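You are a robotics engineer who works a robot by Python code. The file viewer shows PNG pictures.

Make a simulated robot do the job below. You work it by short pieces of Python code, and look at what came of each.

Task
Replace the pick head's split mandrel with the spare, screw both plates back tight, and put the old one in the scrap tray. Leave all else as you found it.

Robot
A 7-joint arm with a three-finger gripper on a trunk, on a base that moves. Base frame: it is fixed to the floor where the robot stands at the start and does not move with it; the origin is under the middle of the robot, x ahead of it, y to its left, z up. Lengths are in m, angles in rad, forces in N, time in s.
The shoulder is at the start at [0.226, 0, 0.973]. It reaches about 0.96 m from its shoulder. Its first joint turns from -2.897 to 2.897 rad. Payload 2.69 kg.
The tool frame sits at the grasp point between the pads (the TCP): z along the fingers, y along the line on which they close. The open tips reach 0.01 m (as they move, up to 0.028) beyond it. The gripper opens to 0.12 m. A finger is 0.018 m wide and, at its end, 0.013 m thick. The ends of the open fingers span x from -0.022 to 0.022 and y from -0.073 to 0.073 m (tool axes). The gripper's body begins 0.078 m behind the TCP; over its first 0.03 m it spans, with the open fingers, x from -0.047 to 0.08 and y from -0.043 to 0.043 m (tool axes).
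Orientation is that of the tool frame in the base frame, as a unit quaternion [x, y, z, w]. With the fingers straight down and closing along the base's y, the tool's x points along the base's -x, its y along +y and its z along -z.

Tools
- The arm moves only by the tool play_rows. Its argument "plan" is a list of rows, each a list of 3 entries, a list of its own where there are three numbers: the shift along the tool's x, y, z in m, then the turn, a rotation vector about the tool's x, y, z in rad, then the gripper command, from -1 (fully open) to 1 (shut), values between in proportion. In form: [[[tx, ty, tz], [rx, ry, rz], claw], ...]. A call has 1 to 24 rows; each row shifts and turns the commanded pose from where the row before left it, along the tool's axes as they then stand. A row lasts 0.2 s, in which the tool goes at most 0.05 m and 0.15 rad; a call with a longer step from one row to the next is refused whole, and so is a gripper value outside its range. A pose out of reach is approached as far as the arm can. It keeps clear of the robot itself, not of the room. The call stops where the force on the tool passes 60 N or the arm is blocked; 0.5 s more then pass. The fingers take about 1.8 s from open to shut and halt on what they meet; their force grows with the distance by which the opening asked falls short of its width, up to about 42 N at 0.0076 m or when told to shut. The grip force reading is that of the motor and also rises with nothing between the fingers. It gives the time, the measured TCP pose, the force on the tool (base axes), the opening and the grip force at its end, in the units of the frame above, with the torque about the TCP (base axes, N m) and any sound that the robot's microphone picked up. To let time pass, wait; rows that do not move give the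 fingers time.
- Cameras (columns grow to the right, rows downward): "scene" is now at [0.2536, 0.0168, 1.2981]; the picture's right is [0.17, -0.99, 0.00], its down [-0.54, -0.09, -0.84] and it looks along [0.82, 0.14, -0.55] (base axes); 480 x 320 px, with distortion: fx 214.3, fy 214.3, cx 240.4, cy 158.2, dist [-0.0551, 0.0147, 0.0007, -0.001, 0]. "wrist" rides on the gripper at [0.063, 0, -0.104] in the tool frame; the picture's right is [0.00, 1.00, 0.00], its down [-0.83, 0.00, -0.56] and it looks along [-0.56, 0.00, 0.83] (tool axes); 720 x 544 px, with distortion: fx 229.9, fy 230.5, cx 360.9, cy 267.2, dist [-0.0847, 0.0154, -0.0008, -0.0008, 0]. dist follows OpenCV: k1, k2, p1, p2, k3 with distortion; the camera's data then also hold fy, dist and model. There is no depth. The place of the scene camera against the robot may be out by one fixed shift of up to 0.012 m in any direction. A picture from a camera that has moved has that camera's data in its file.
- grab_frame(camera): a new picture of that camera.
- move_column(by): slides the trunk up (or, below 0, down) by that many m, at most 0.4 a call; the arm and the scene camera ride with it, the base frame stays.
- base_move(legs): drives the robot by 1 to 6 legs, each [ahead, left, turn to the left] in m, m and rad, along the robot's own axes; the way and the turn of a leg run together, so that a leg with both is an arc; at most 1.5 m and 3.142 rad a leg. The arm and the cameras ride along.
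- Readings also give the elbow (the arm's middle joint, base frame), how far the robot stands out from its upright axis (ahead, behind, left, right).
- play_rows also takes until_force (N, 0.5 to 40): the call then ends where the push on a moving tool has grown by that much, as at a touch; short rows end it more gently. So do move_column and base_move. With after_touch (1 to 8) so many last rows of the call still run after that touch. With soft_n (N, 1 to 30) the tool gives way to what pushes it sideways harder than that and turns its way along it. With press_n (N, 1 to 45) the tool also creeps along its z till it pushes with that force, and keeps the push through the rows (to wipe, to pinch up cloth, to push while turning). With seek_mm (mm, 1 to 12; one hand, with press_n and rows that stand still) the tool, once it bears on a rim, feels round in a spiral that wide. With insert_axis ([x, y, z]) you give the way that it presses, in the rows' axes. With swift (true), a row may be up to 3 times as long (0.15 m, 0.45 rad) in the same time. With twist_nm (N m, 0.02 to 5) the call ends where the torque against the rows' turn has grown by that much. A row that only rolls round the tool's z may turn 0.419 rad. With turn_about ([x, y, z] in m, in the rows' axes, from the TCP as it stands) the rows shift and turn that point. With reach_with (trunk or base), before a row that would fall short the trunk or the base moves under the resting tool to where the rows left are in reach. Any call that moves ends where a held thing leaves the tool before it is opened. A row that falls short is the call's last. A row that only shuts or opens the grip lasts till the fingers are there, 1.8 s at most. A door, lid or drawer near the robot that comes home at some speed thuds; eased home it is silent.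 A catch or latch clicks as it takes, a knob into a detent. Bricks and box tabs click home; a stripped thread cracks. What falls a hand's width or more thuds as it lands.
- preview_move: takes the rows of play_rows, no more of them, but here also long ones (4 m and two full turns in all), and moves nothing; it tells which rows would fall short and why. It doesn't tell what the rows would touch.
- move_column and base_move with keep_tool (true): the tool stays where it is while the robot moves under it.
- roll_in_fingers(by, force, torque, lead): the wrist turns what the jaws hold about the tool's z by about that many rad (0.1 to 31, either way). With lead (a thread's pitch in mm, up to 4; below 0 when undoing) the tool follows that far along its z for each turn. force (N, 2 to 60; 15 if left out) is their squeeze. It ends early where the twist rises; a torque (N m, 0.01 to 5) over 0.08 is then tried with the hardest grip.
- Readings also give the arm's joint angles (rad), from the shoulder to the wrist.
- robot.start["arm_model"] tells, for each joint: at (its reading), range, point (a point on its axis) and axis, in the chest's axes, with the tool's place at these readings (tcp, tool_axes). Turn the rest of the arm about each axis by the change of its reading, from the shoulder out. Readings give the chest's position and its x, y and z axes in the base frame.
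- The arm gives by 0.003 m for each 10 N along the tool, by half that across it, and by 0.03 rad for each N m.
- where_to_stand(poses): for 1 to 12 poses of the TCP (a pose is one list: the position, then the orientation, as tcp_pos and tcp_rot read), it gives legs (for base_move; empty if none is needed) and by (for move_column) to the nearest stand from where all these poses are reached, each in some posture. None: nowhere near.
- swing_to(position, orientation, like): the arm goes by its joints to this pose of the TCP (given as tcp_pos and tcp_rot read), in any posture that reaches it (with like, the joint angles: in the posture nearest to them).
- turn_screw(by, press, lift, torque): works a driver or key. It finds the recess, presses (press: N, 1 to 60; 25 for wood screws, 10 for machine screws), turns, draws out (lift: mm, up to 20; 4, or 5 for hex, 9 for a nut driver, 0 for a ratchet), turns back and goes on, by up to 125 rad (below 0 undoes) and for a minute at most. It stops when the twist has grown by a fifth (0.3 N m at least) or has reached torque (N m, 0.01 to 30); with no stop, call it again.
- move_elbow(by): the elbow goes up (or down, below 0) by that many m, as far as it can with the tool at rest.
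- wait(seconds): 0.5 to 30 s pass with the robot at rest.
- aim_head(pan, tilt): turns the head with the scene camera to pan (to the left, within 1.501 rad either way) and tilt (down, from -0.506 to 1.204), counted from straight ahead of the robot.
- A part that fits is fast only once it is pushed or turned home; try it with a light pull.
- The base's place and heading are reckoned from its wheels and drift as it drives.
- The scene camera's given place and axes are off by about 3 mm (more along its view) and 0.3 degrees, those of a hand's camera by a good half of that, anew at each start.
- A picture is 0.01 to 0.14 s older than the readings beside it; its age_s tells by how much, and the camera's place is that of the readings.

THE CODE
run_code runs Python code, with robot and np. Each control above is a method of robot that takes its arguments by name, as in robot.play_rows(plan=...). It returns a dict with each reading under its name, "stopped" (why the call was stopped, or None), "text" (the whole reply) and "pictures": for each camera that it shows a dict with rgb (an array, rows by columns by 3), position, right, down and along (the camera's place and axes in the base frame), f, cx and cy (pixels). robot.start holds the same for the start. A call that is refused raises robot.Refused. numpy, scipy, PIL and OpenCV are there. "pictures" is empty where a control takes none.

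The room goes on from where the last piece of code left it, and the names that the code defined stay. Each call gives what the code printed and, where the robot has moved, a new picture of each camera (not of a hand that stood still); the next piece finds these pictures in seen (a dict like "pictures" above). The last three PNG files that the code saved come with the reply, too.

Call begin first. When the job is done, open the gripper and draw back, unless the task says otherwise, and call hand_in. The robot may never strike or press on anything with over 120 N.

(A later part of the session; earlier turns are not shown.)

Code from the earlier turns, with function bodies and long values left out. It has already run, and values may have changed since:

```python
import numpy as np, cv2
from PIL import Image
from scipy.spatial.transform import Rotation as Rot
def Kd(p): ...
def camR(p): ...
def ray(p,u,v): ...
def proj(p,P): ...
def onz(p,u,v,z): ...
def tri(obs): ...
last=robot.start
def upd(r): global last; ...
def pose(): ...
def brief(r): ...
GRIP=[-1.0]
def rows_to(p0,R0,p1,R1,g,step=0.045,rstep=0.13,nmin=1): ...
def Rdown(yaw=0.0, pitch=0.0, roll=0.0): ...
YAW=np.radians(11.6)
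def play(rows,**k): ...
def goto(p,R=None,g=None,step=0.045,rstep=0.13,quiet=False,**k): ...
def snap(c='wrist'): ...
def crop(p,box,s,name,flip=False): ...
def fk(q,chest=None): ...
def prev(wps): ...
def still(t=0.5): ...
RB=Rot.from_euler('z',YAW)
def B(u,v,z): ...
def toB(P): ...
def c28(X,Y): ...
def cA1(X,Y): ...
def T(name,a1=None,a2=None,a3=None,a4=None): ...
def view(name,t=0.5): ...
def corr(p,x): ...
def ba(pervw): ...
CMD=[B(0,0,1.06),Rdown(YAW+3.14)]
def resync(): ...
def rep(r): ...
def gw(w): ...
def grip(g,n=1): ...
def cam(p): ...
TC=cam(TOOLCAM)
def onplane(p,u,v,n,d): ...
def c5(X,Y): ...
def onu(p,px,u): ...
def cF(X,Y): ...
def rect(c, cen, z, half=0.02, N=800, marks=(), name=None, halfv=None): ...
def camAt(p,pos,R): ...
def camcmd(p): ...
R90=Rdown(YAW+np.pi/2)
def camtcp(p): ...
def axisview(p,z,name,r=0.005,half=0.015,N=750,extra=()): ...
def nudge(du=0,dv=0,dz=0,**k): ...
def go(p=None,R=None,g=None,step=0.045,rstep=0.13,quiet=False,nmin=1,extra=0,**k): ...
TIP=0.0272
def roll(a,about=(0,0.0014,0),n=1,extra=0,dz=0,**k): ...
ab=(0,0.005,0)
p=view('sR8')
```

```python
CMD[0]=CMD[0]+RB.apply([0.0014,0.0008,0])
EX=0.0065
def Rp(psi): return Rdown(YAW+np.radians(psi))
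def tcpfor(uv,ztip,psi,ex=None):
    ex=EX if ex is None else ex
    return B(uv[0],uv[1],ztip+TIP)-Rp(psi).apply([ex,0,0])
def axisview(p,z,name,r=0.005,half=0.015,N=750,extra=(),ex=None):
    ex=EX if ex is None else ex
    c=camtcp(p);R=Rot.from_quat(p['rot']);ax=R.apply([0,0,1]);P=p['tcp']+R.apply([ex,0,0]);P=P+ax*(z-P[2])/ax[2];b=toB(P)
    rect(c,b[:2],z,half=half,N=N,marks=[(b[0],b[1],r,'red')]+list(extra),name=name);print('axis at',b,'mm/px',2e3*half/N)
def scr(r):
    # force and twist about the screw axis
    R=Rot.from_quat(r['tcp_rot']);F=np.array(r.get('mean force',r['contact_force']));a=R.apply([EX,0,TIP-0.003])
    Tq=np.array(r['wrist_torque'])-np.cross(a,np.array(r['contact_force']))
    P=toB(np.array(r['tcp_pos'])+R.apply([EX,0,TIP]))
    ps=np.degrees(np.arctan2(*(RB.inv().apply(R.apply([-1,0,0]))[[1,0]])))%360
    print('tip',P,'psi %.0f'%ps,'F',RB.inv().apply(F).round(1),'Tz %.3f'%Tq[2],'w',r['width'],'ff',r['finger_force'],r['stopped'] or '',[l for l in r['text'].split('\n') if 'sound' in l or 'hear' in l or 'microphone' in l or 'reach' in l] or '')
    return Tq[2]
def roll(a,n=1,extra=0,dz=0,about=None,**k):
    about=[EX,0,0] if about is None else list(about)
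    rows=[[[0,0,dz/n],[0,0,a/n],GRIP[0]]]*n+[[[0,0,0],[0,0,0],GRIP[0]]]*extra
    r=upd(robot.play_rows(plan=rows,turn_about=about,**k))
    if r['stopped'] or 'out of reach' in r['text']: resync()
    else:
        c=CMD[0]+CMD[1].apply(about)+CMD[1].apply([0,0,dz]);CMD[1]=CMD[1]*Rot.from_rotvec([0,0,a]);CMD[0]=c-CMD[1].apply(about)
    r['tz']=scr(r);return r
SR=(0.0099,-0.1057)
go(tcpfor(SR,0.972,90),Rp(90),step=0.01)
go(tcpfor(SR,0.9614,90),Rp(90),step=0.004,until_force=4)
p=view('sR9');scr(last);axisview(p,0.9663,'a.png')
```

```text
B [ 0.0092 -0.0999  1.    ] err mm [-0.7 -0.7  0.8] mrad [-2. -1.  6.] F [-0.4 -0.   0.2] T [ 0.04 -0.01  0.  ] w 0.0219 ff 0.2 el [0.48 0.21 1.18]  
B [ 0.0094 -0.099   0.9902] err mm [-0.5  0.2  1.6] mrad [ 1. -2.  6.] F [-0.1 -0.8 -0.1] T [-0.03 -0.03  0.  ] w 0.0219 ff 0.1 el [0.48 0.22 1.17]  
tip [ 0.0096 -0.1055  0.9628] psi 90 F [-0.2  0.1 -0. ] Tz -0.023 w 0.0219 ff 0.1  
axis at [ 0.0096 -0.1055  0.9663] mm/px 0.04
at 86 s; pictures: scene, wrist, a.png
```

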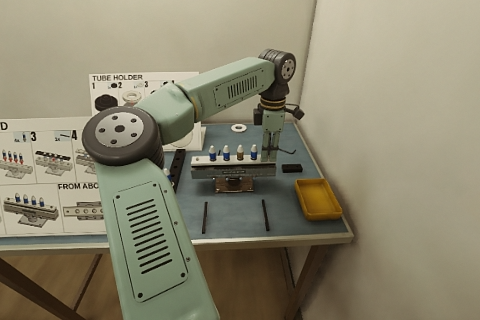

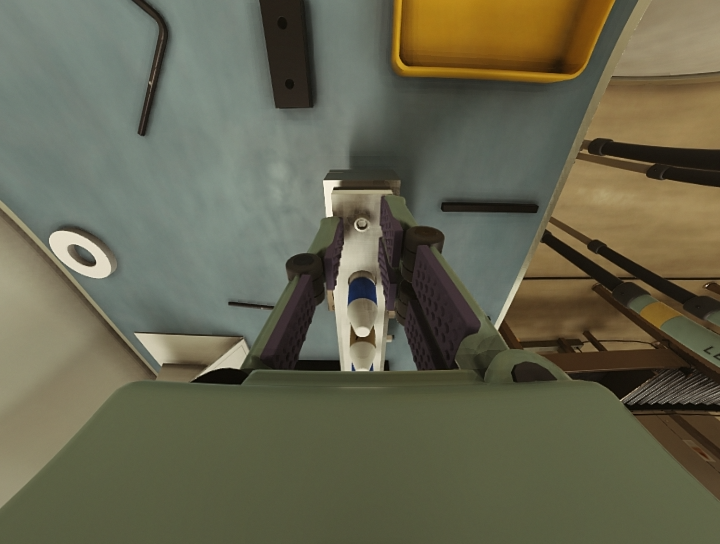

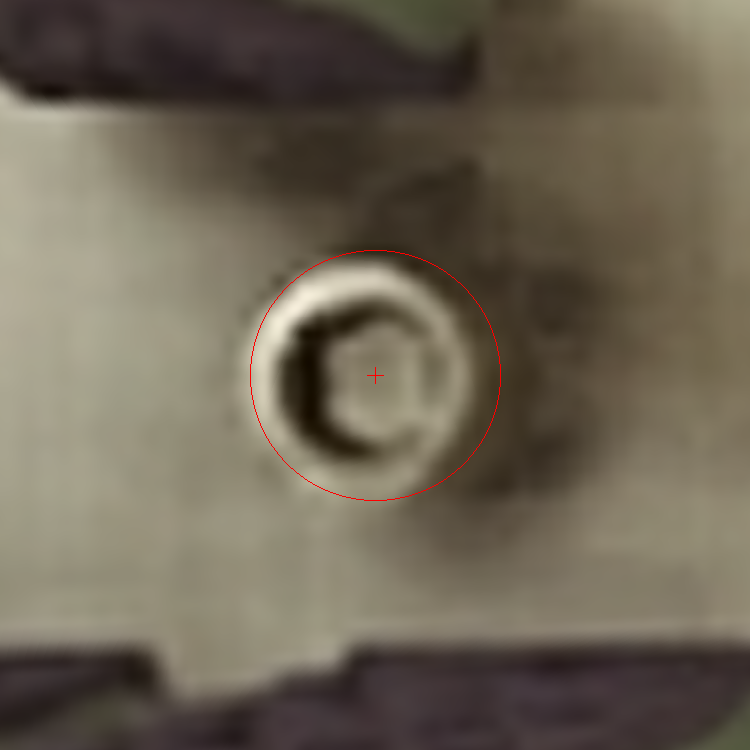

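```python
nudge(0,0.0004,-0.0005)
grip(gw(0.006),2);scr(still(1.0))
grip(gw(0.002),2);scr(still(1.0))
for i in range(8): roll(-0.05)
p=view('sR10');crop(p,(310,180,410,280),8,'a.png')
```

```text
B [ 0.0106 -0.0983  0.9896] err mm [0.7 0.5 1.5] mrad [ 1. -2.  6.] F [0.3 0.3 0.1] T [ 0.01  0.03 -0.02] w 0.0219 ff 0.0 el [0.48 0.21 1.17]  
B [ 0.0103 -0.0984  0.9894] err mm [0.4 0.4 1.3] mrad [2. 1. 4.] F [-1.4  0.1  0.3] T [ 0.03  0.01 -0.01] w 0.01 ff 26.4 el [0.48 0.21 1.17]  
tip [ 0.0103 -0.1048  0.9622] psi 90 F [-3.4  0.5  0.3] Tz 0.002 w 0.01 ff 26.4  
B [ 0.0103 -0.0984  0.9894] err mm [0.4 0.4 1.3] mrad [2. 1. 4.] F [-3.3  0.6  0.1] T [ 0.02  0.05 -0.04] w 0.01 ff 25.5 el [0.48 0.21 1.17]  
tip [ 0.0103 -0.1048  0.9622] psi 90 F [-3.2 -0.1  0.4] Tz -0.017 w 0.01 ff 26.5  
tip [ 0.0103 -0.1049  0.9622] psi 93 F [-1.3  2.1  0.7] Tz -0.052 w 0.01 ff 25.8  
tip [ 0.009  -0.1054  0.9623] psi 96 F [-1.5  1.2  1.5] Tz -0.051 w 0.01 ff 26.1  
tip [ 0.009  -0.1055  0.9623] psi 98 F [-0.7 -0.3  2.1] Tz -0.065 w 0.01 ff 26.1  
tip [ 0.009  -0.1055  0.9622] psi 101 F [-0.7  0.   2.1] Tz -0.036 w 0.01 ff 26.4  
tip [ 0.0097 -0.1057  0.962 ] psi 104 F [0.6 0.2 3.1] Tz -0.054 w 0.01 ff 25.5  
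tip [ 0.0097 -0.1058  0.9619] psi 107 F [ 0.5 -0.   2.9] Tz 0.007 w 0.01 ff 26.3  
tip [ 0.0097 -0.106   0.9619] psi 110 F [-0.3  1.1  2.5] Tz 0.009 w 0.0096 ff 25.2  
tip [ 0.0101 -0.1055  0.9612] psi 113 F [-0.4  0.3  2.1] Tz 0.051 w 0.0096 ff 24.9
at 95 s; pictures: scene, wrist, a.png
```

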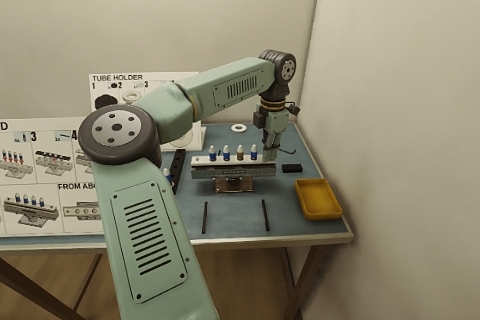

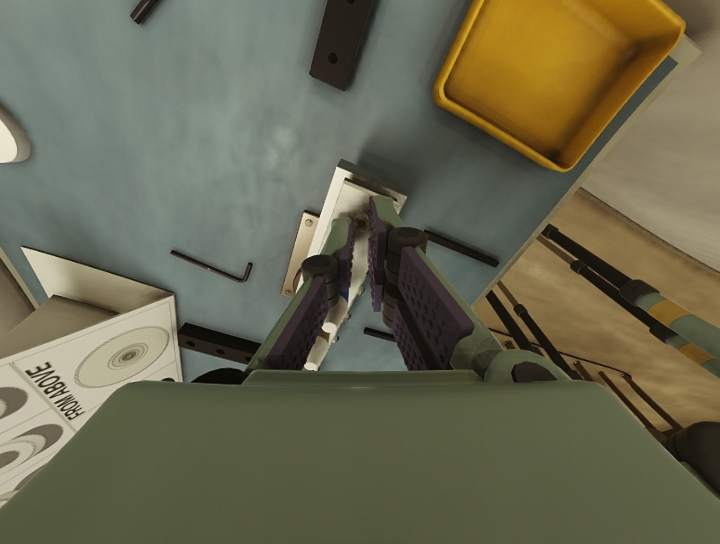

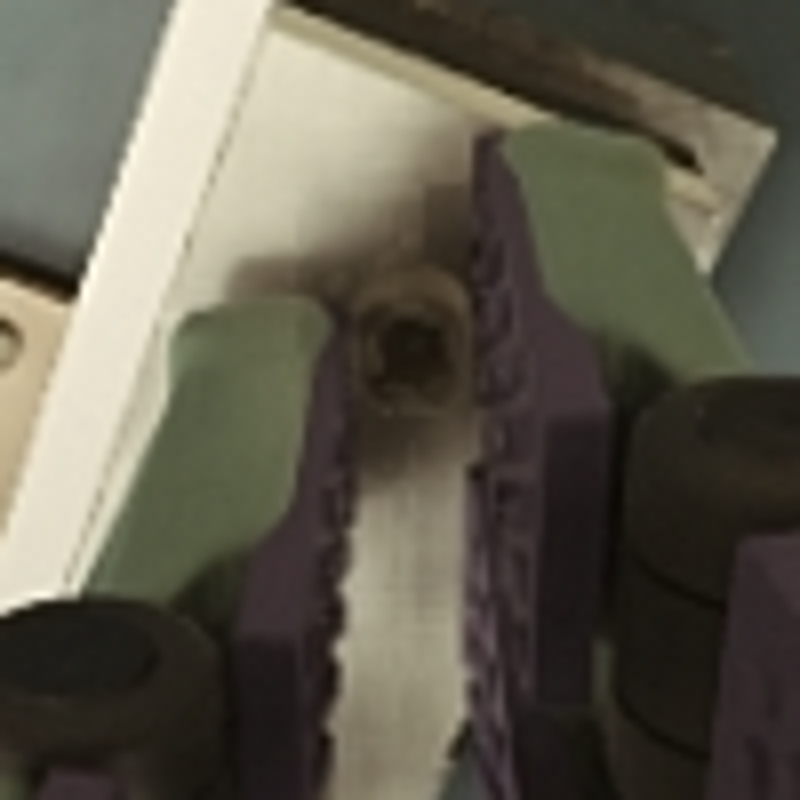

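```python
LEAD=0.001
def psi_now():
    return np.degrees(np.arctan2(*(RB.inv().apply(CMD[1].apply([-1,0,0]))[[1,0]])))
def turn(deg,lead=True,chunk=45,rs=0.14,**k):
    # deg>0: anticlockwise from above (undo)
    m=int(np.ceil(abs(deg)/chunk-1e-9));out=[]
    for i in range(m):
        a=-np.radians(deg)/m
        r=roll(a,n=int(np.ceil(abs(a)/rs)),dz=(a/2/np.pi*LEAD if lead else 0),**k);out.append(r)
        if r['stopped']: break
    return out
turn(270-psi_now()%360,chunk=32)
p=view('sR11');crop(p,(310,180,410,280),8,'a.png')
grip(gw(0.02),2);p=view('sR12');scr(last);axisview(p,0.9668,'b.png')
```

```text
tip [ 0.0098 -0.106   0.9612] psi 144 F [0.5 0.7 2.5] Tz -0.076 w 0.0086 ff 22.4  
tip [ 0.0104 -0.1056  0.9615] psi 176 F [ 3.3  0.  -0.3] Tz -0.011 w 0.0086 ff 22.4  
tip [ 0.0104 -0.1038  0.9614] psi 208 F [2.  2.6 0.1] Tz 0.021 w 0.0086 ff 22.4  
tip [ 0.0098 -0.1052  0.9615] psi 239 F [-1.2  3.5  0.6] Tz 0.011 w 0.0086 ff 22.2  
tip [ 0.01   -0.1035  0.9628] psi 270 F [-0.5  5.9  2.6] Tz 0.007 w 0.0086 ff 21.7  
B [ 0.01   -0.1102  0.99  ] err mm [0.1 1.6 1.5] mrad [ 8. -1.  0.] F [0.3 0.2 0.2] T [ 0.    0.   -0.02] w 0.0199 ff 0.0 el [0.48 0.2  1.18]  
tip [ 0.0101 -0.1033  0.9629] psi 270 F [-0.1 -0.1 -0.1] Tz -0.007 w 0.0199 ff 0.0  
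axis at [ 0.0101 -0.1034  0.9668] mm/px 0.04
at 102 s; pictures: scene, wrist, a.png, b.png
```

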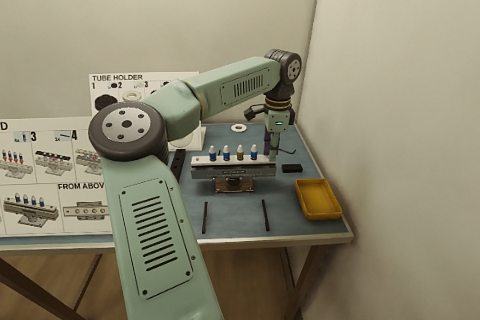

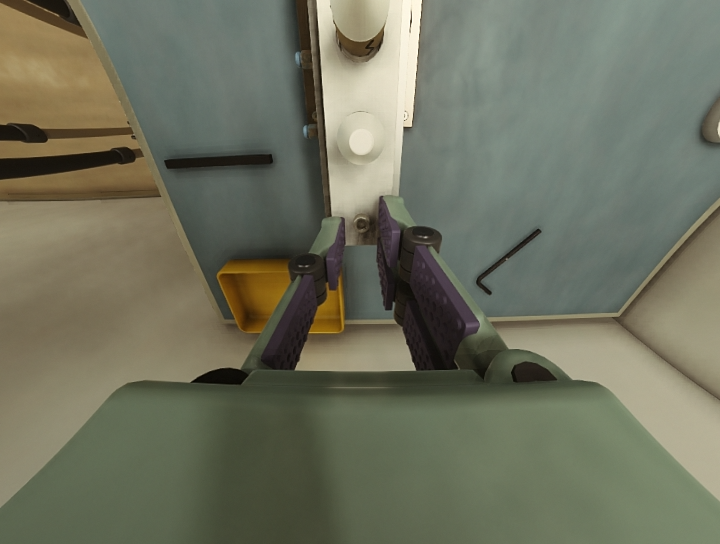

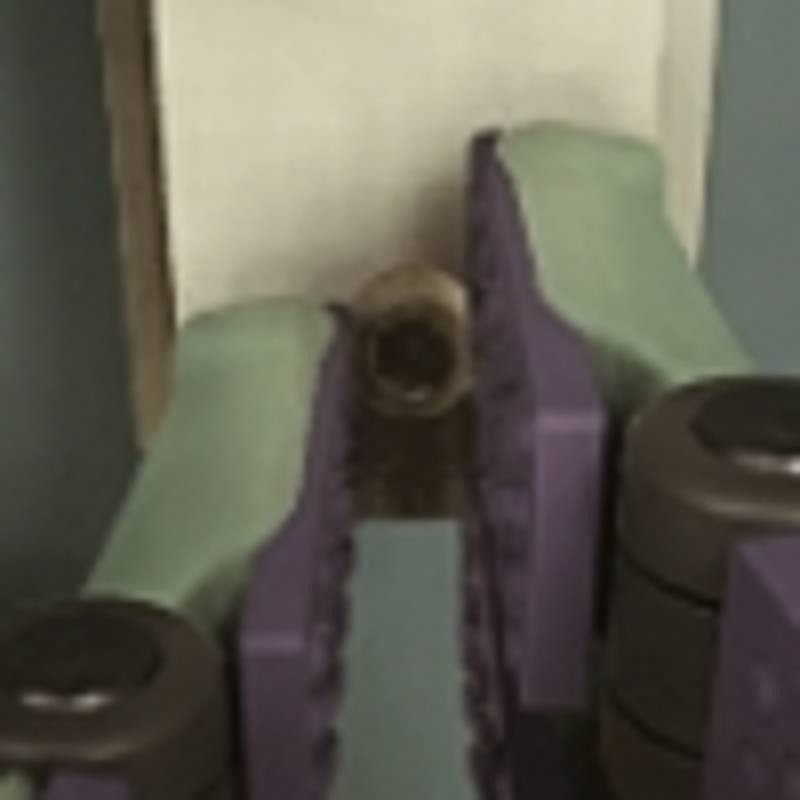

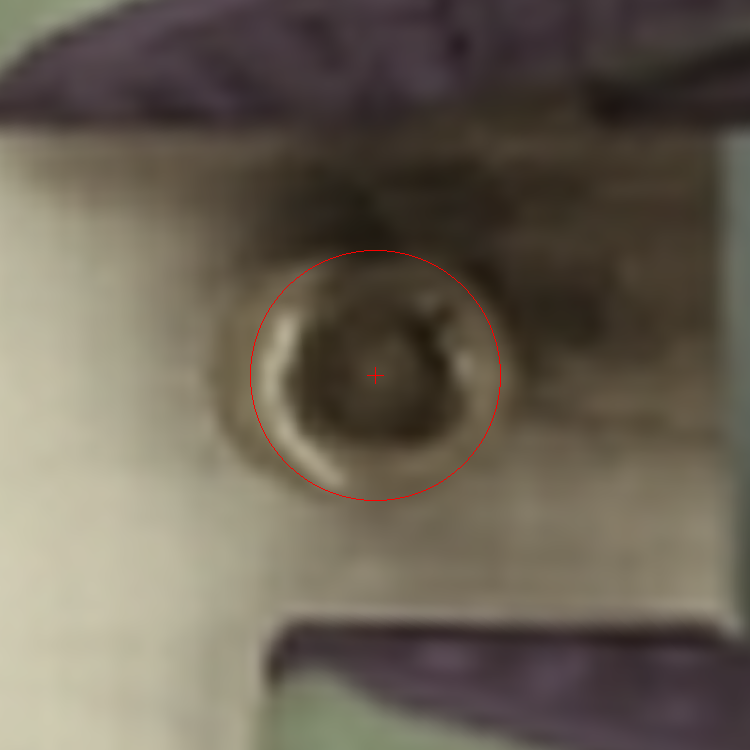

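```python
def q(fn,*a,**k):
    import io,contextlib
    with contextlib.redirect_stdout(io.StringIO()): return fn(*a,**k)
def stroke(uv,ztip,p0,p1,gopen=0.019,verbose=True,chunk=60):
    q(grip,gw(gopen),1)
    d=((p0-psi_now())+360)%360 if p1<p0 else -((psi_now()-p0)%360)
    if abs(abs(d)-360)<3: d=0
    if abs(d)>1: q(turn,d,lead=False,chunk=190)
    q(go,tcpfor(uv,ztip,p0),Rp(p0),step=0.004)
    r=q(grip,gw(0.002),2);w0=r['width']
    assert 0.0075<w0<0.012,('grip width',w0)
    outs=[];m=int(np.ceil(abs(p1-p0)/chunk))
    for i in range(m):
        r=q(turn,(p1-p0)/m,chunk=190)[-1];outs.append(r)
        F=np.linalg.norm(r['contact_force'])
        if r['stopped'] or F>14 or r['width']<0.007:
            scr(r);raise RuntimeError('guard')
    if verbose: print('z %.4f'%ztip,'w',w0,[o['width'] for o in outs],'F',[RB.inv().apply(o['contact_force']).round(0).tolist() for o in outs],'Tz',[round(o['tz'],2) for o in outs])
    return outs
SR=(0.0099,-0.1050)
turns=0.5
for i in range(4):
    stroke(SR,0.9612+max(0,turns*LEAD-0.0005),90,270);turns+=0.5
q(grip,gw(0.019));q(turn,-180,lead=False,chunk=190)
p=view('sR13');scr(last);axisview(p,0.9663+turns*LEAD,'a.png');crop(p,(330,195,395,260),12,'b.png')
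```

```text
z 0.9612 w 0.0087 [0.0087, 0.0087, 0.0087] F [[0.0, -0.0, 0.0], [2.0, 2.0, -0.0], [-3.0, 3.0, 2.0]] Tz [np.float64(-0.0), np.float64(0.01), np.float64(0.01)]
z 0.9617 w 0.0088 [0.0088, 0.0088, 0.0088] F [[0.0, 1.0, 0.0], [2.0, 3.0, 2.0], [-1.0, 4.0, 3.0]] Tz [np.float64(-0.01), np.float64(0.01), np.float64(-0.03)]
z 0.9622 w 0.01 [0.01, 0.0091, 0.0088] F [[1.0, -1.0, 1.0], [2.0, 1.0, -0.0], [-1.0, 4.0, 3.0]] Tz [np.float64(0.01), np.float64(0.01), np.float64(0.02)]
z 0.9627 w 0.0098 [0.0098, 0.0098, 0.0098] F [[2.0, 0.0, 0.0], [1.0, 3.0, 0.0], [2.0, 3.0, 0.0]] Tz [np.float64(-0.02), np.float64(0.03), np.float64(0.01)]
tip [ 0.0098 -0.1041  0.9623] psi 90 F [ 0.3  0.1 -0.1] Tz 0.033 w 0.0194 ff 0.0  
axis at [ 0.0098 -0.1041  0.9688] mm/px 0.04
at 163 s; pictures: scene, wrist, a.png, b.png
```

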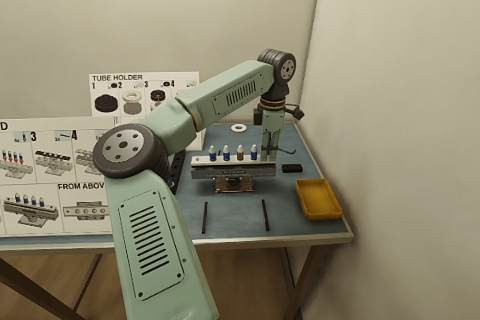

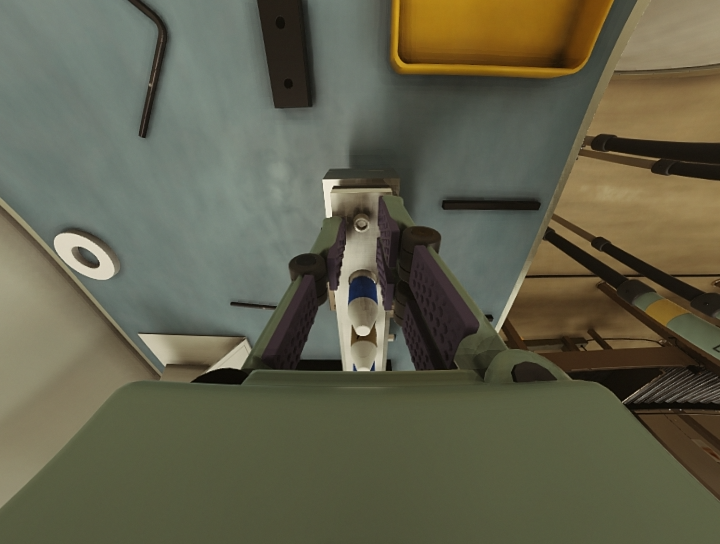

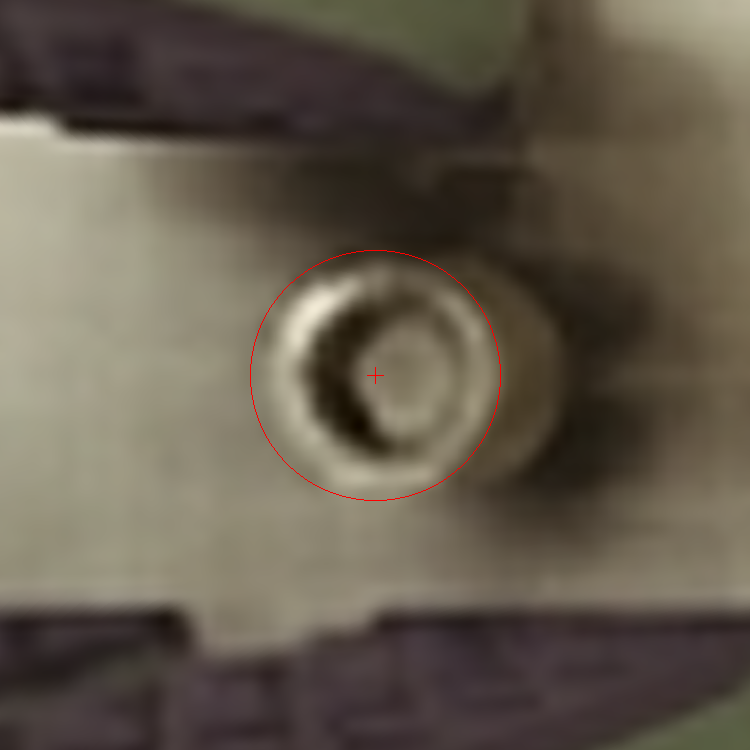

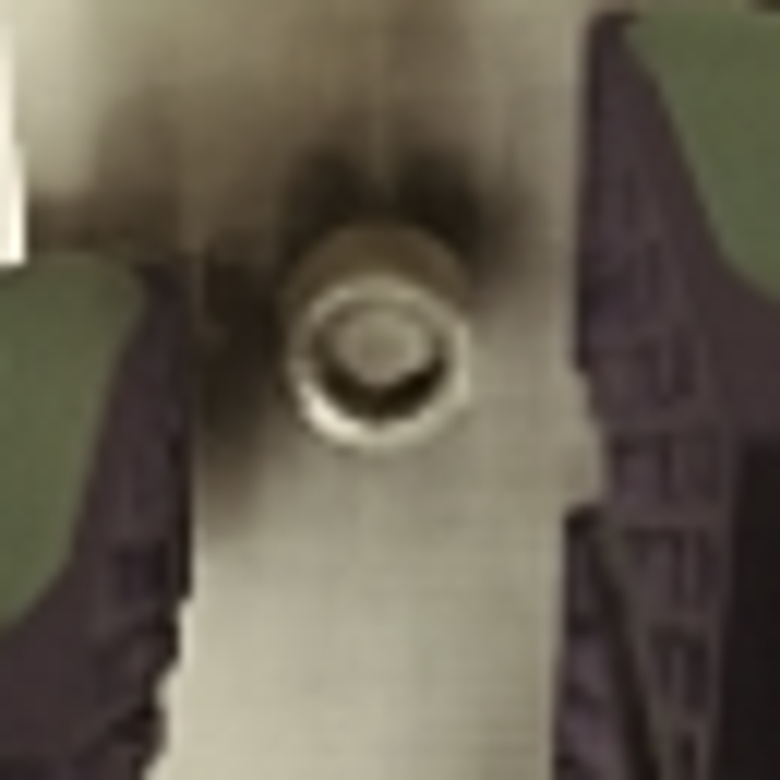

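```python
def pulltest(d=0.0035):
    r=q(nudge,dz=d,extra=2);fz=r.get('mean force',r['contact_force'])[2];z=r['tcp_pos'][2]-TIP
    q(nudge,dz=-d)
    print('   pull Fz %.1f tip z %.4f'%(fz,z));return fz
for i in range(5):
    for j in range(2):
        stroke(SR,0.9607+turns*LEAD-0.0005,90,270);turns+=0.5
    print(turns)
    if pulltest()>-1.8: break
p=view('sR14');crop(p,(330,185,395,250),12,'b.png')
```

```text
z 0.9627 w 0.0098 [0.0098, 0.0098, 0.0098] F [[-2.0, -2.0, -0.0], [1.0, 1.0, 1.0], [0.0, 3.0, 1.0]] Tz [np.float64(0.02), np.float64(-0.0), np.float64(-0.02)]
z 0.9632 w 0.0101 [0.0101, 0.0101, 0.0101] F [[3.0, 0.0, -0.0], [1.0, -0.0, -2.0], [-2.0, 3.0, -0.0]] Tz [np.float64(-0.04), np.float64(0.01), np.float64(-0.01)]
3.5
   pull Fz -7.7 tip z 0.9598
z 0.9637 w 0.0098 [0.0098, 0.0098, 0.0098] F [[1.0, -1.0, 0.0], [2.0, 2.0, 1.0], [2.0, 6.0, 0.0]] Tz [np.float64(-0.01), np.float64(0.03), np.float64(-0.0)]
z 0.9642 w 0.01 [0.01, 0.01, 0.01] F [[4.0, -2.0, 1.0], [4.0, 2.0, 1.0], [-1.0, 4.0, -1.0]] Tz [np.float64(-0.02), np.float64(-0.0), np.float64(0.02)]
4.5
   pull Fz -6.2 tip z 0.9611
z 0.9647 w 0.0098 [0.0098, 0.0098, 0.0098] F [[4.0, -0.0, 0.0], [3.0, 3.0, 0.0], [-0.0, 3.0, 0.0]] Tz [np.float64(-0.02), np.float64(-0.03), np.float64(-0.02)]
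z 0.9652 w 0.0099 [0.0099, 0.0099, 0.0099] F [[1.0, 0.0, 1.0], [2.0, 2.0, 1.0], [-0.0, 5.0, 1.0]] Tz [np.float64(0.02), np.float64(0.04), np.float64(0.04)]
5.5
   pull Fz -0.1 tip z 0.9624
at 241 s; pictures: scene, wrist, b.png
```

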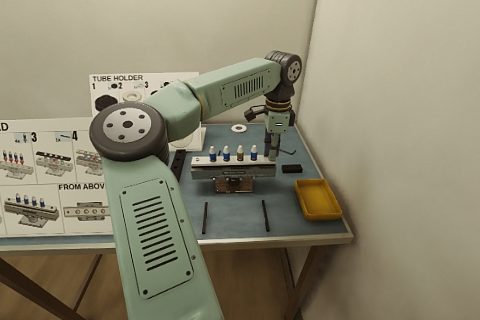

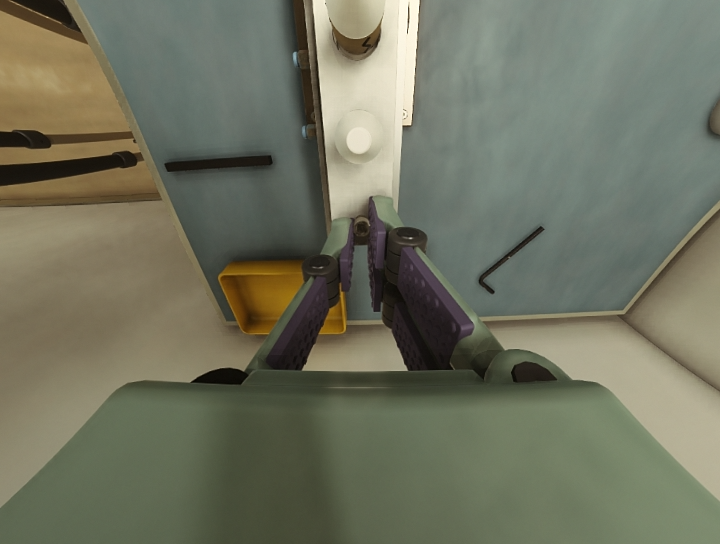

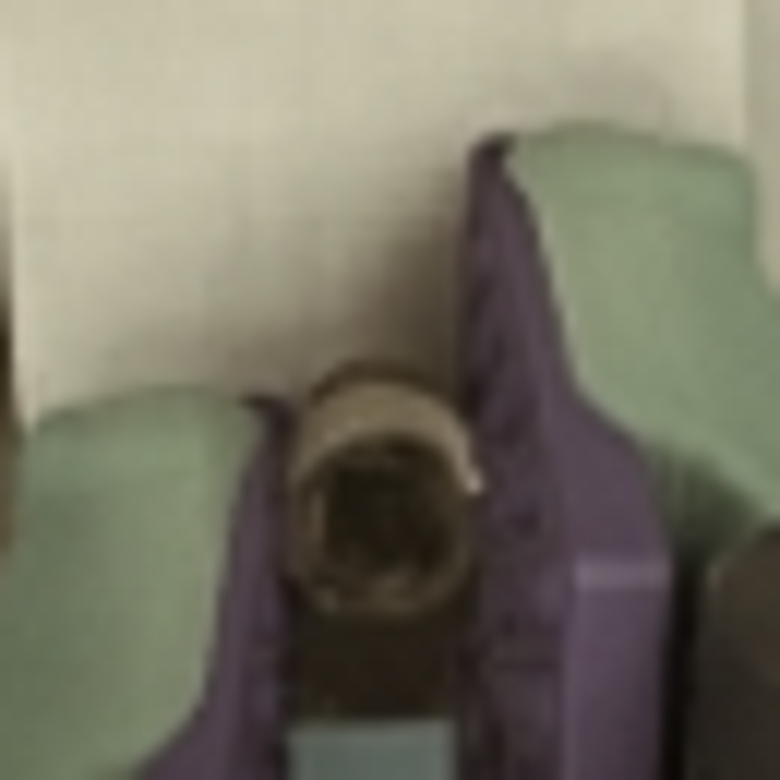

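```python
r=still();print(r['text']);print(toB(CMD[0]),TIP);rep(r);scr(r)
print(toB(p['position']), toB(camtcp(p)['position']))
```

```text
time_s: 241.6
tcp_pos: [0.7816, 0.0026, 0.9875]
tcp_rot: [0.638, 0.77, 0.003, -0.003]
contact_force: [-1.0, 3.3, -1.0]
mean force: [-0.92, 3.34, 0.27]
wrist_torque: [0.07, 0.04, -0.02]
width: 0.0099
finger_force: 42.1
joint angles: [-0.773, 1.981, 1.539, 1.447, 1.173, 1.655, -2.456]
elbow: [0.4908, 0.2044, 1.1832]
trunk travel left (down, up): [-0.613, 0.0]
robot x, y, heading: [-0.0012, 0.0009, -0.002]
stands out: [0.833, 0.306, 0.306, 0.306]
chest position: [0.1254, -0.0001, 1.0368]
chest axes: [[1.0, 0.0, 0.0001], [0.0, 1.0, -0.0002], [-0.0001, 0.0002, 1.0]]
head pan, tilt: [0.171, 0.649]
[ 0.0099 -0.1115  0.9929] 0.0272
B [ 0.0094 -0.1116  0.9875] err mm [-0.5 -0.1 -5.4] mrad [  8.  -1. -16.] F [-0.2  3.5  0.3] T [ 0.08  0.03 -0.02] w 0.0099 ff 42.1 el [0.49 0.2  1.18]  
tip [ 0.0095 -0.1048  0.9604] psi 269 F [-0.2  3.5  0.3] Tz -0.023 w 0.0099 ff 42.1  
[ 0.0104 -0.0501  1.0929] [ 0.0097 -0.0515  1.0923]
at 242 s; pictures: scene, wrist
```

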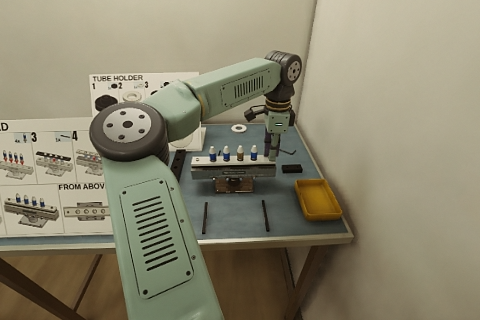

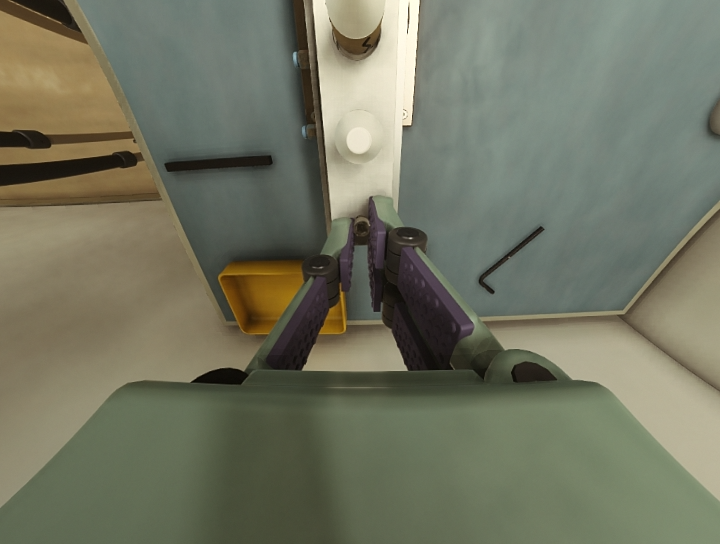

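```python
def rows_to(p0,R0,p1,R1,g,step=0.045,rstep=0.13,nmin=1,about=None):
    ab=np.zeros(3) if about is None else np.array(about,float)
    c0=p0+R0.apply(ab);c1=np.array(p1)+R1.apply(ab)
    d=c1-c0; rv=(R0.inv()*R1).as_rotvec()
    n=int(max(nmin,np.ceil(np.linalg.norm(d)/step-1e-6),np.ceil(np.linalg.norm(rv)/rstep)))
    rows=[];R=R0;p=np.array(p0,float)
    for i in range(1,n+1):
        Ri=R0*Rot.from_rotvec(rv*i/n);pi=c0+d*i/n-Ri.apply(ab)
        s=np.round(R.inv().apply(pi-p),4);w=np.round((R.inv()*Ri).as_rotvec(),3)
        rows.append([s.tolist(),w.tolist(),float(g)])
        p=p+R.apply(s);R=R*Rot.from_rotvec(w)
    return rows,p,R
def go(p=None,R=None,g=None,step=0.045,rstep=0.13,quiet=False,nmin=1,extra=0,about=None,**k):
    p0,R0=CMD
    p=p0 if p is None else np.array(p,float)
    if R is None: R=R0
    if g is not None: GRIP[0]=g
    rows,pe,Re=rows_to(p0,R0,p,R,GRIP[0],step,rstep,nmin,about)
    r=play(rows+[[[0,0,0],[0,0,0],GRIP[0]]]*extra,**k)
    if r['stopped'] and "on the row's line" in r['stopped'] and np.linalg.norm(p-p0)>1e-4 and (R*R0.inv()).magnitude()<3e-3:
        d=(p-p0)/np.linalg.norm(p-p0);CMD[0]=p0+d*((np.array(r['tcp_pos'])-p0)@d)
    elif r['stopped'] or 'out of reach' in r['text']:
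        resync();print('!!',[l for l in r['text'].split('\n') if 'reach' in l])
    else: CMD[0],CMD[1]=pe,Re
    if not quiet: rep(r)
    return r
def roll(a,n=1,extra=0,dz=0,about=None,**k):
    about=np.array([EX,0,0] if about is None else about,float)
    c=CMD[0]+CMD[1].apply(about)+CMD[1].apply([0,0,dz]);R=CMD[1]*Rot.from_rotvec([0,0,a])
    r=go(c-R.apply(about),R,rstep=0.14,nmin=n,extra=extra,about=about,quiet=True,**k)
    r['tz']=scr(r);return r
CMD[0]=CMD[0]+[0,0,-0.0058];CMD[1]=Rot.from_euler('z',-0.014)*CMD[1]
p=view('sR15');axisview(p,0.9663+0.0053,'a.png')
nudge(dv=0.0005)
for i in range(4):
    r=nudge(dz=0.007,step=0.002,until_force=6)
    if r['stopped']: break
p=view('sR16');crop(p,(320,165,405,250),10,'b.png')
```

```text
axis at [ 0.0094 -0.1049  0.9716] mm/px 0.04
B [ 0.0093 -0.1114  0.9875] err mm [-0.6 -0.4  0.4] mrad [ 8. -1.  0.] F [-0.7  1.4 -1.2] T [ 0.01 -0.02  0.01] w 0.0099 ff 41.8 el [0.48 0.21 1.18]  
B [ 0.0094 -0.1116  0.9945] err mm [-0.5 -0.6  0.4] mrad [ 8. -4.  1.] F [0.3 0.5 0.1] T [ 0.04  0.01 -0.01] w 0.0099 ff 41.4 el [0.49 0.21 1.18]  
B [ 0.009  -0.1117  1.0026] err mm [-0.9 -0.7  1.5] mrad [ 8. -4.  1.] F [ 0.2 -0.5 -0.1] T [-0.01 -0.01 -0.03] w 0.0099 ff 41.9 el [0.49 0.2  1.18]  
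B [ 0.0096 -0.1108  1.0098] err mm [-0.3  0.2  1.7] mrad [ 8. -4.  1.] F [ 0.1 -0.7  0.6] T [-0.01 -0.01  0.01] w 0.0099 ff 41.5 el [0.48 0.2  1.19]  
B [ 0.0097 -0.112   1.0145] err mm [-0.2 -1.  -0.6] mrad [ 8. -4.  1.] F [-0.1  0.2 -0.5] T [ 0.01  0.02 -0.01] w 0.0099 ff 41.9 el [0.48 0.2  1.19]
at 248 s; pictures: scene, wrist, a.png, b.png
```

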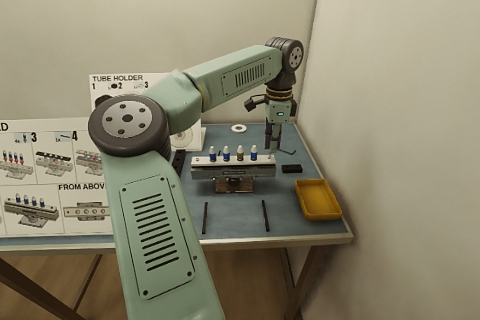

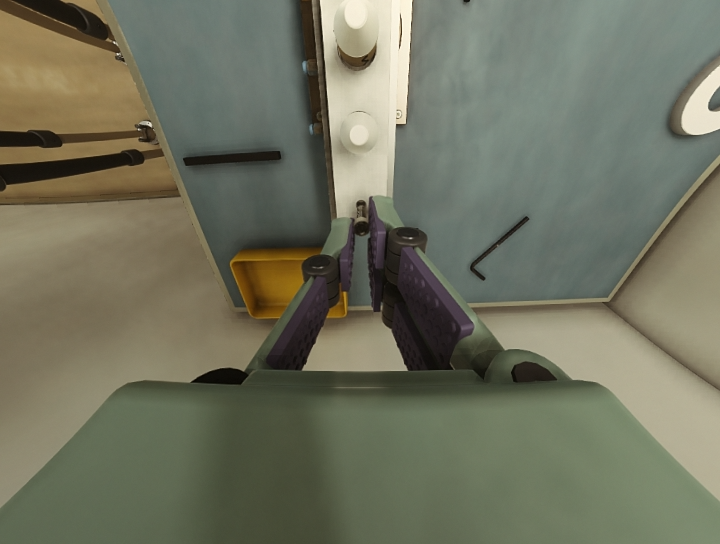

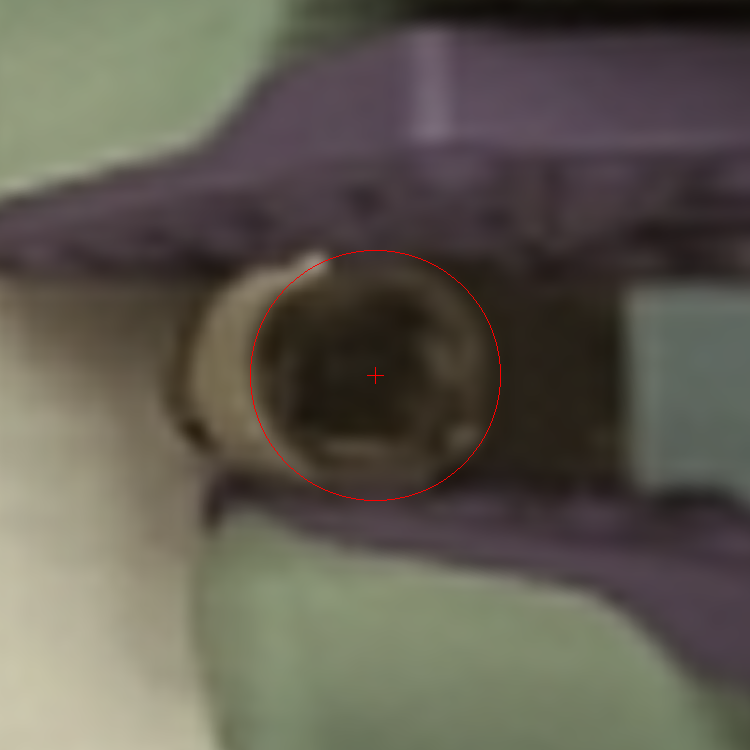

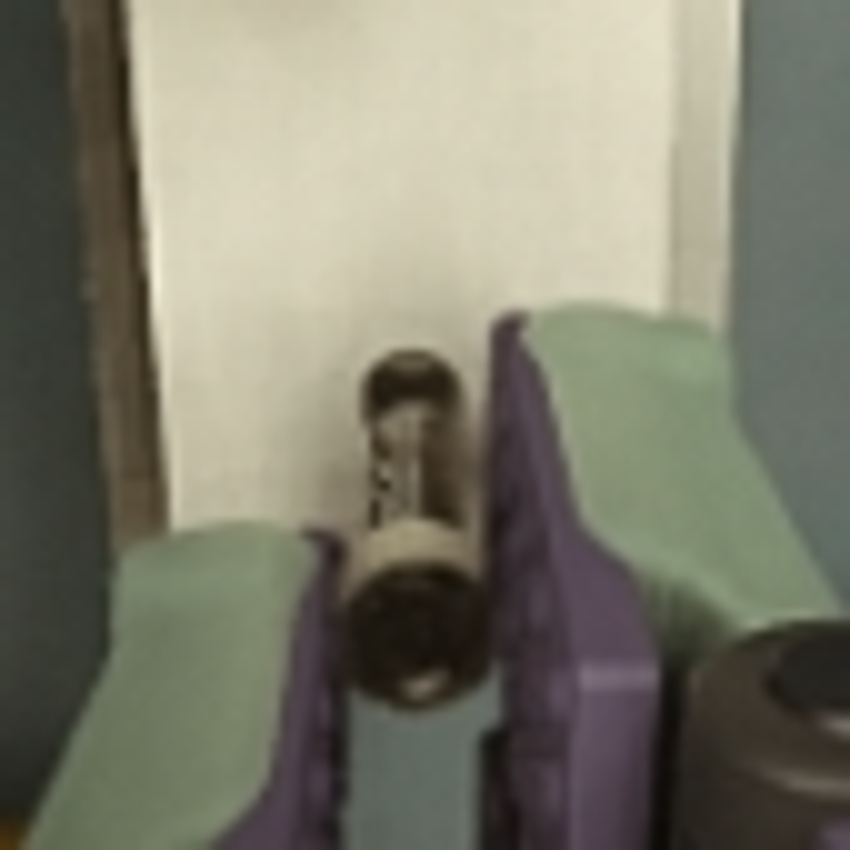

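```python
def c10(X,Y,x0,y0,s): return (x0+(X+.5)/s-.5,y0+(Y+.5)/s-.5)
print('tip near edge',onplane(TC,*c10(412,402,320,165,10),[1,0,0],0.0068+0.0025),'head bottom edge',onplane(TC,*c10(414,520,320,165,10),[1,0,0],0.0068+0.005),'head far edge',onplane(TC,*c10(415,712,320,165,10),[1,0,0],0.0068-0.005))
print('hole centre',toB(onz(camtcp(p),*c10(411,395,320,165,10),0.9605)))
BH2=(0.0658,-0.1839);BH1=(0.0661,-0.2196)
nudge(dz=0.012)
go(tcpfor(BH2,1.0,270),Rp(270))
go(tcpfor(BH2,0.915,270),Rp(270),step=0.02)
p=view('bh2a');scr(last);axisview(p,0.877,'a.png',r=0.0035);crop(p,(320,155,405,240),10,'b.png')
```

```text
tip near edge [ 0.0093 -0.0002  0.0491] head bottom edge [ 0.0118 -0.0001  0.021 ] head far edge [ 0.0018 -0.      0.0166]
hole centre [ 0.0099 -0.1033  0.9605]
B [ 0.0097 -0.1115  1.0278] err mm [-0.2 -0.5  0.7] mrad [ 8. -1.  1.] F [ 1.  -0.3  0.3] T [0.   0.02 0.02] w 0.0099 ff 41.5 el [0.48 0.2  1.2 ]  
B [ 0.0646 -0.1911  1.0268] err mm [-1.2 -0.7 -0.4] mrad [ 5. -3. -6.] F [-0.6  0.1 -0.6] T [-0.01  0.01 -0.02] w 0.0099 ff 42.1 el [0.54 0.1  1.18]  
B [ 0.0647 -0.1917  0.9421] err mm [-1.1 -1.3 -0.1] mrad [ 3. -3. -6.] F [-0.6 -0.2  0.2] T [-0.   -0.01  0.02] w 0.0099 ff 42.4 el [0.55 0.13 1.15]  
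tip [ 0.0644 -0.1845  0.9154] psi 270 F [-0.1  0.1  0. ] Tz 0.022 w 0.0099 ff 41.3  
axis at [ 0.0646 -0.1844  0.877 ] mm/px 0.04
at 251 s; pictures: scene, wrist, a.png, b.png
```

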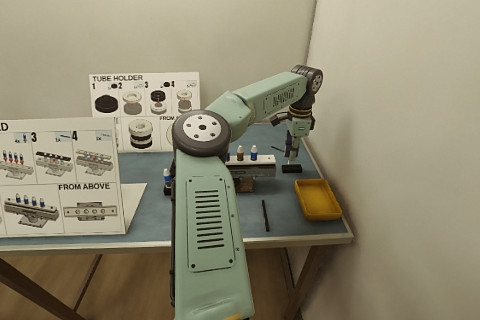

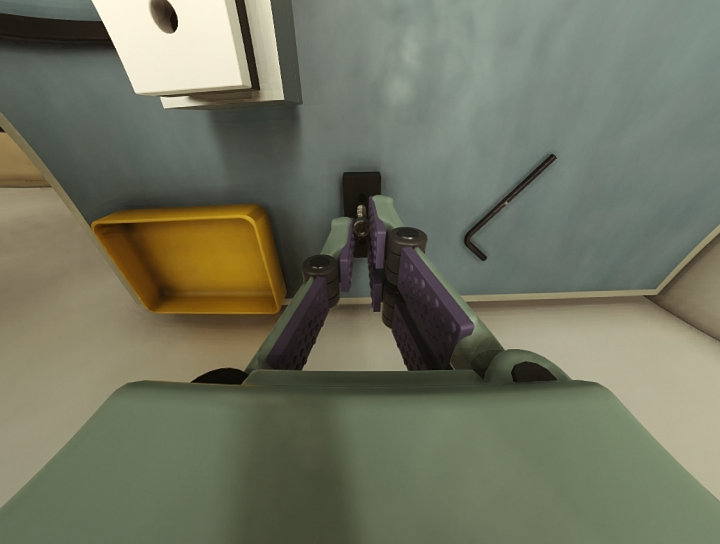

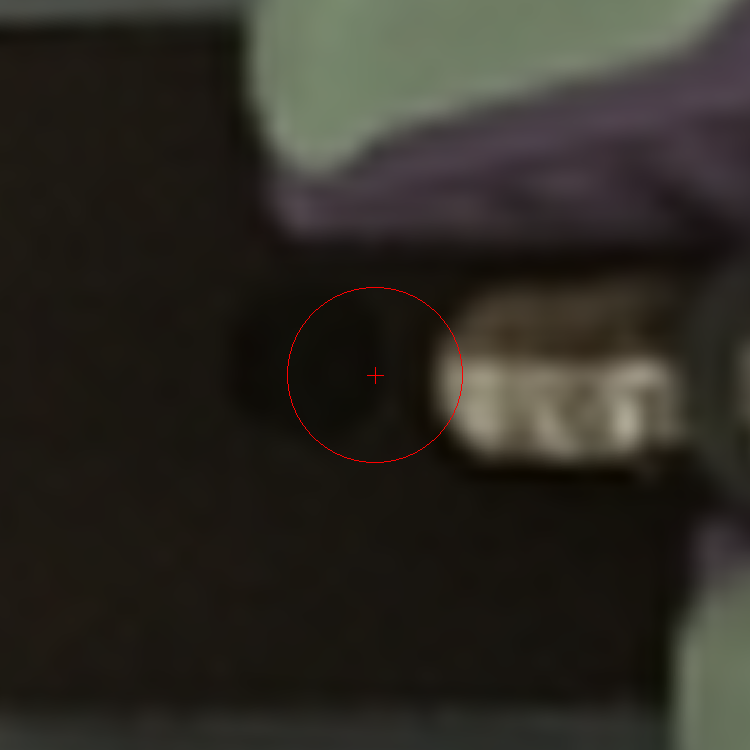

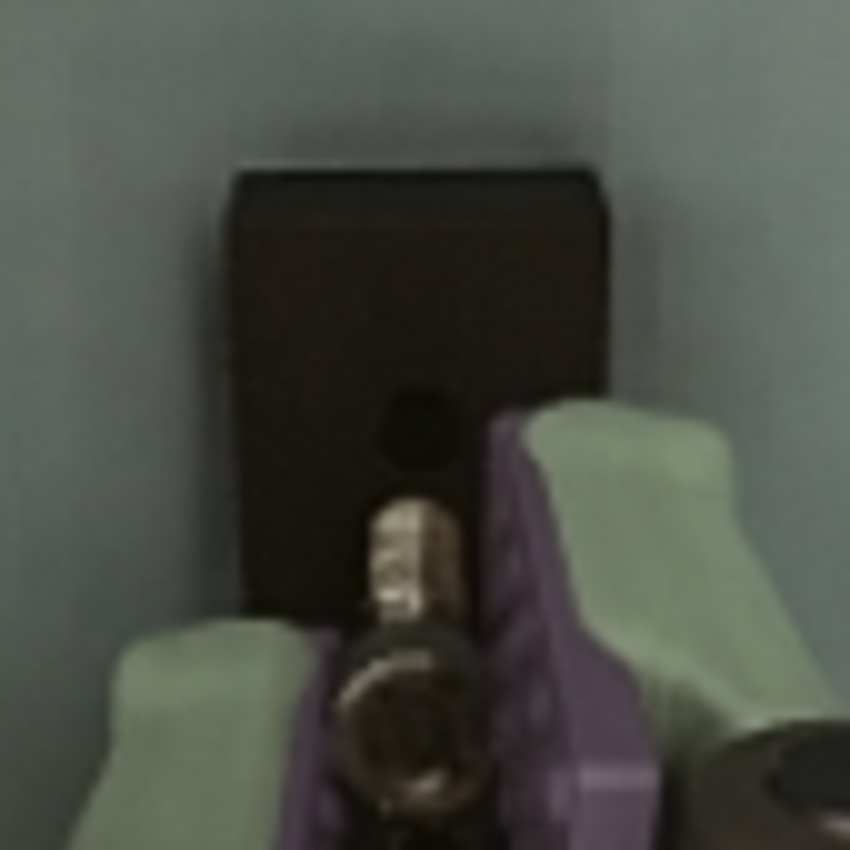

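```python
def bright(name,g=0.5):
    a=np.asarray(Image.open(name)).astype(float)/255;Image.fromarray((a**g*255).astype('u1')).save(name)
nudge(0.0005,0.0017,-0.0145,step=0.005)
p=view('bh2b');scr(last);axisview(p,0.877,'a.png',r=0.0035);bright('a.png')
```

```text
B [ 0.0647 -0.1896  0.9285] err mm [-1.6 -0.9  0.8] mrad [ 3. -3. -6.] F [-0.4  0.3  1.4] T [0.01 0.04 0.02] w 0.0099 ff 41.7 el [0.55 0.13 1.14]  
tip [ 0.0648 -0.183   0.9013] psi 270 F [ 0.1 -0.4  2.4] Tz 0.029 w 0.0099 ff 41.9  
axis at [ 0.0649 -0.1829  0.877 ] mm/px 0.04
at 253 s; pictures: scene, wrist, a.png
```

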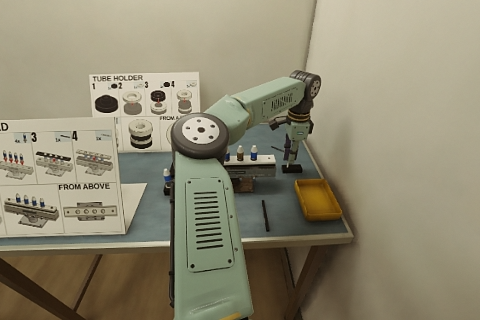

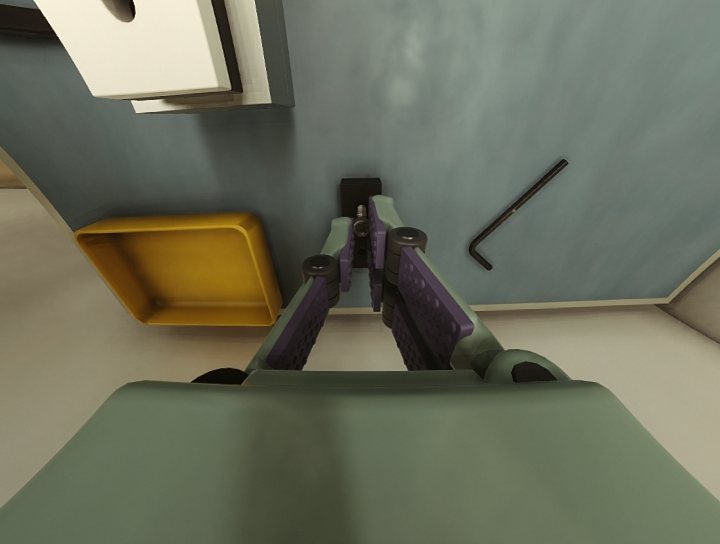

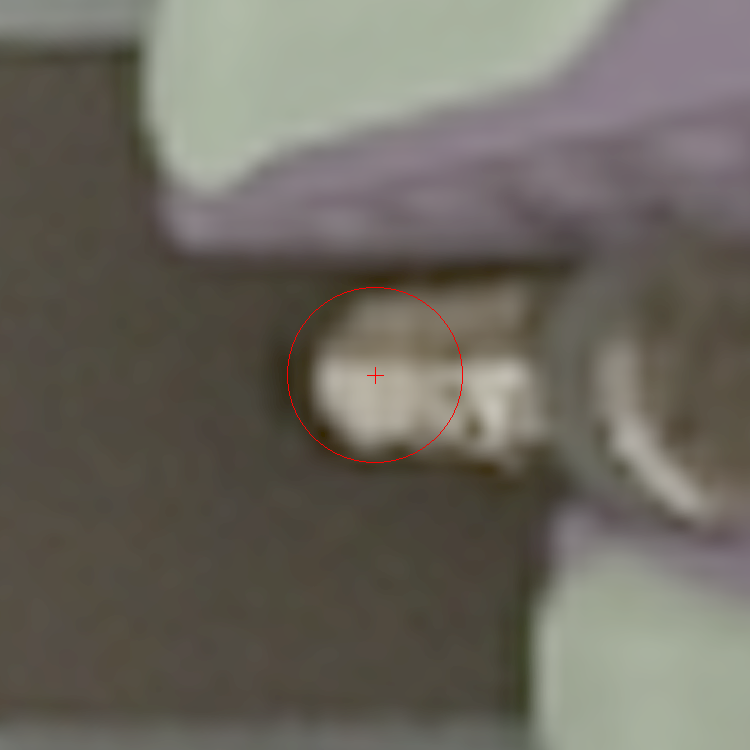

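```python
nudge(dz=0.002);nudge(0.0002,0.001)
p=view('bh2c');scr(last);axisview(p,0.880,'a.png',r=0.0035);bright('a.png')
r=nudge(dz=-0.008,step=0.001,until_force=2.5)
p=view('bh2d');scr(last);axisview(p,0.880,'b.png',r=0.0035);bright('b.png')
```

```text
B [ 0.0655 -0.1895  0.9294] err mm [-0.7 -0.8 -0.3] mrad [ 3. -3. -6.] F [ 0.1  0.3 -0.4] T [-0.01  0.    0.01] w 0.0099 ff 42.1 el [0.55 0.13 1.14]  
B [ 0.0653 -0.1893  0.9312] err mm [-1.2 -1.6  1.5] mrad [ 4. -5. -6.] F [-0.  -0.5 -0.3] T [-0.02  0.01  0.01] w 0.0099 ff 41.6 el [0.54 0.13 1.14]  
tip [ 0.0654 -0.1828  0.904 ] psi 270 F [ 0.3 -0.1  0.2] Tz 0.023 w 0.0099 ff 41.3  
axis at [ 0.0655 -0.1827  0.88  ] mm/px 0.04
B [ 0.0648 -0.1871  0.9235] err mm [-1.7  0.7  1.8] mrad [ 4. -5. -6.] F [-1.4 -0.5  0. ] T [-0.01 -0.01  0.  ] w 0.0099 ff 41.8 el [0.55 0.13 1.14]  
tip [ 0.0649 -0.1806  0.8963] psi 270 F [-0.3 -0.4 -0.5] Tz -0.006 w 0.0099 ff 41.7  
axis at [ 0.065  -0.1805  0.88  ] mm/px 0.04
at 257 s; pictures: scene, wrist, a.png, b.png
```

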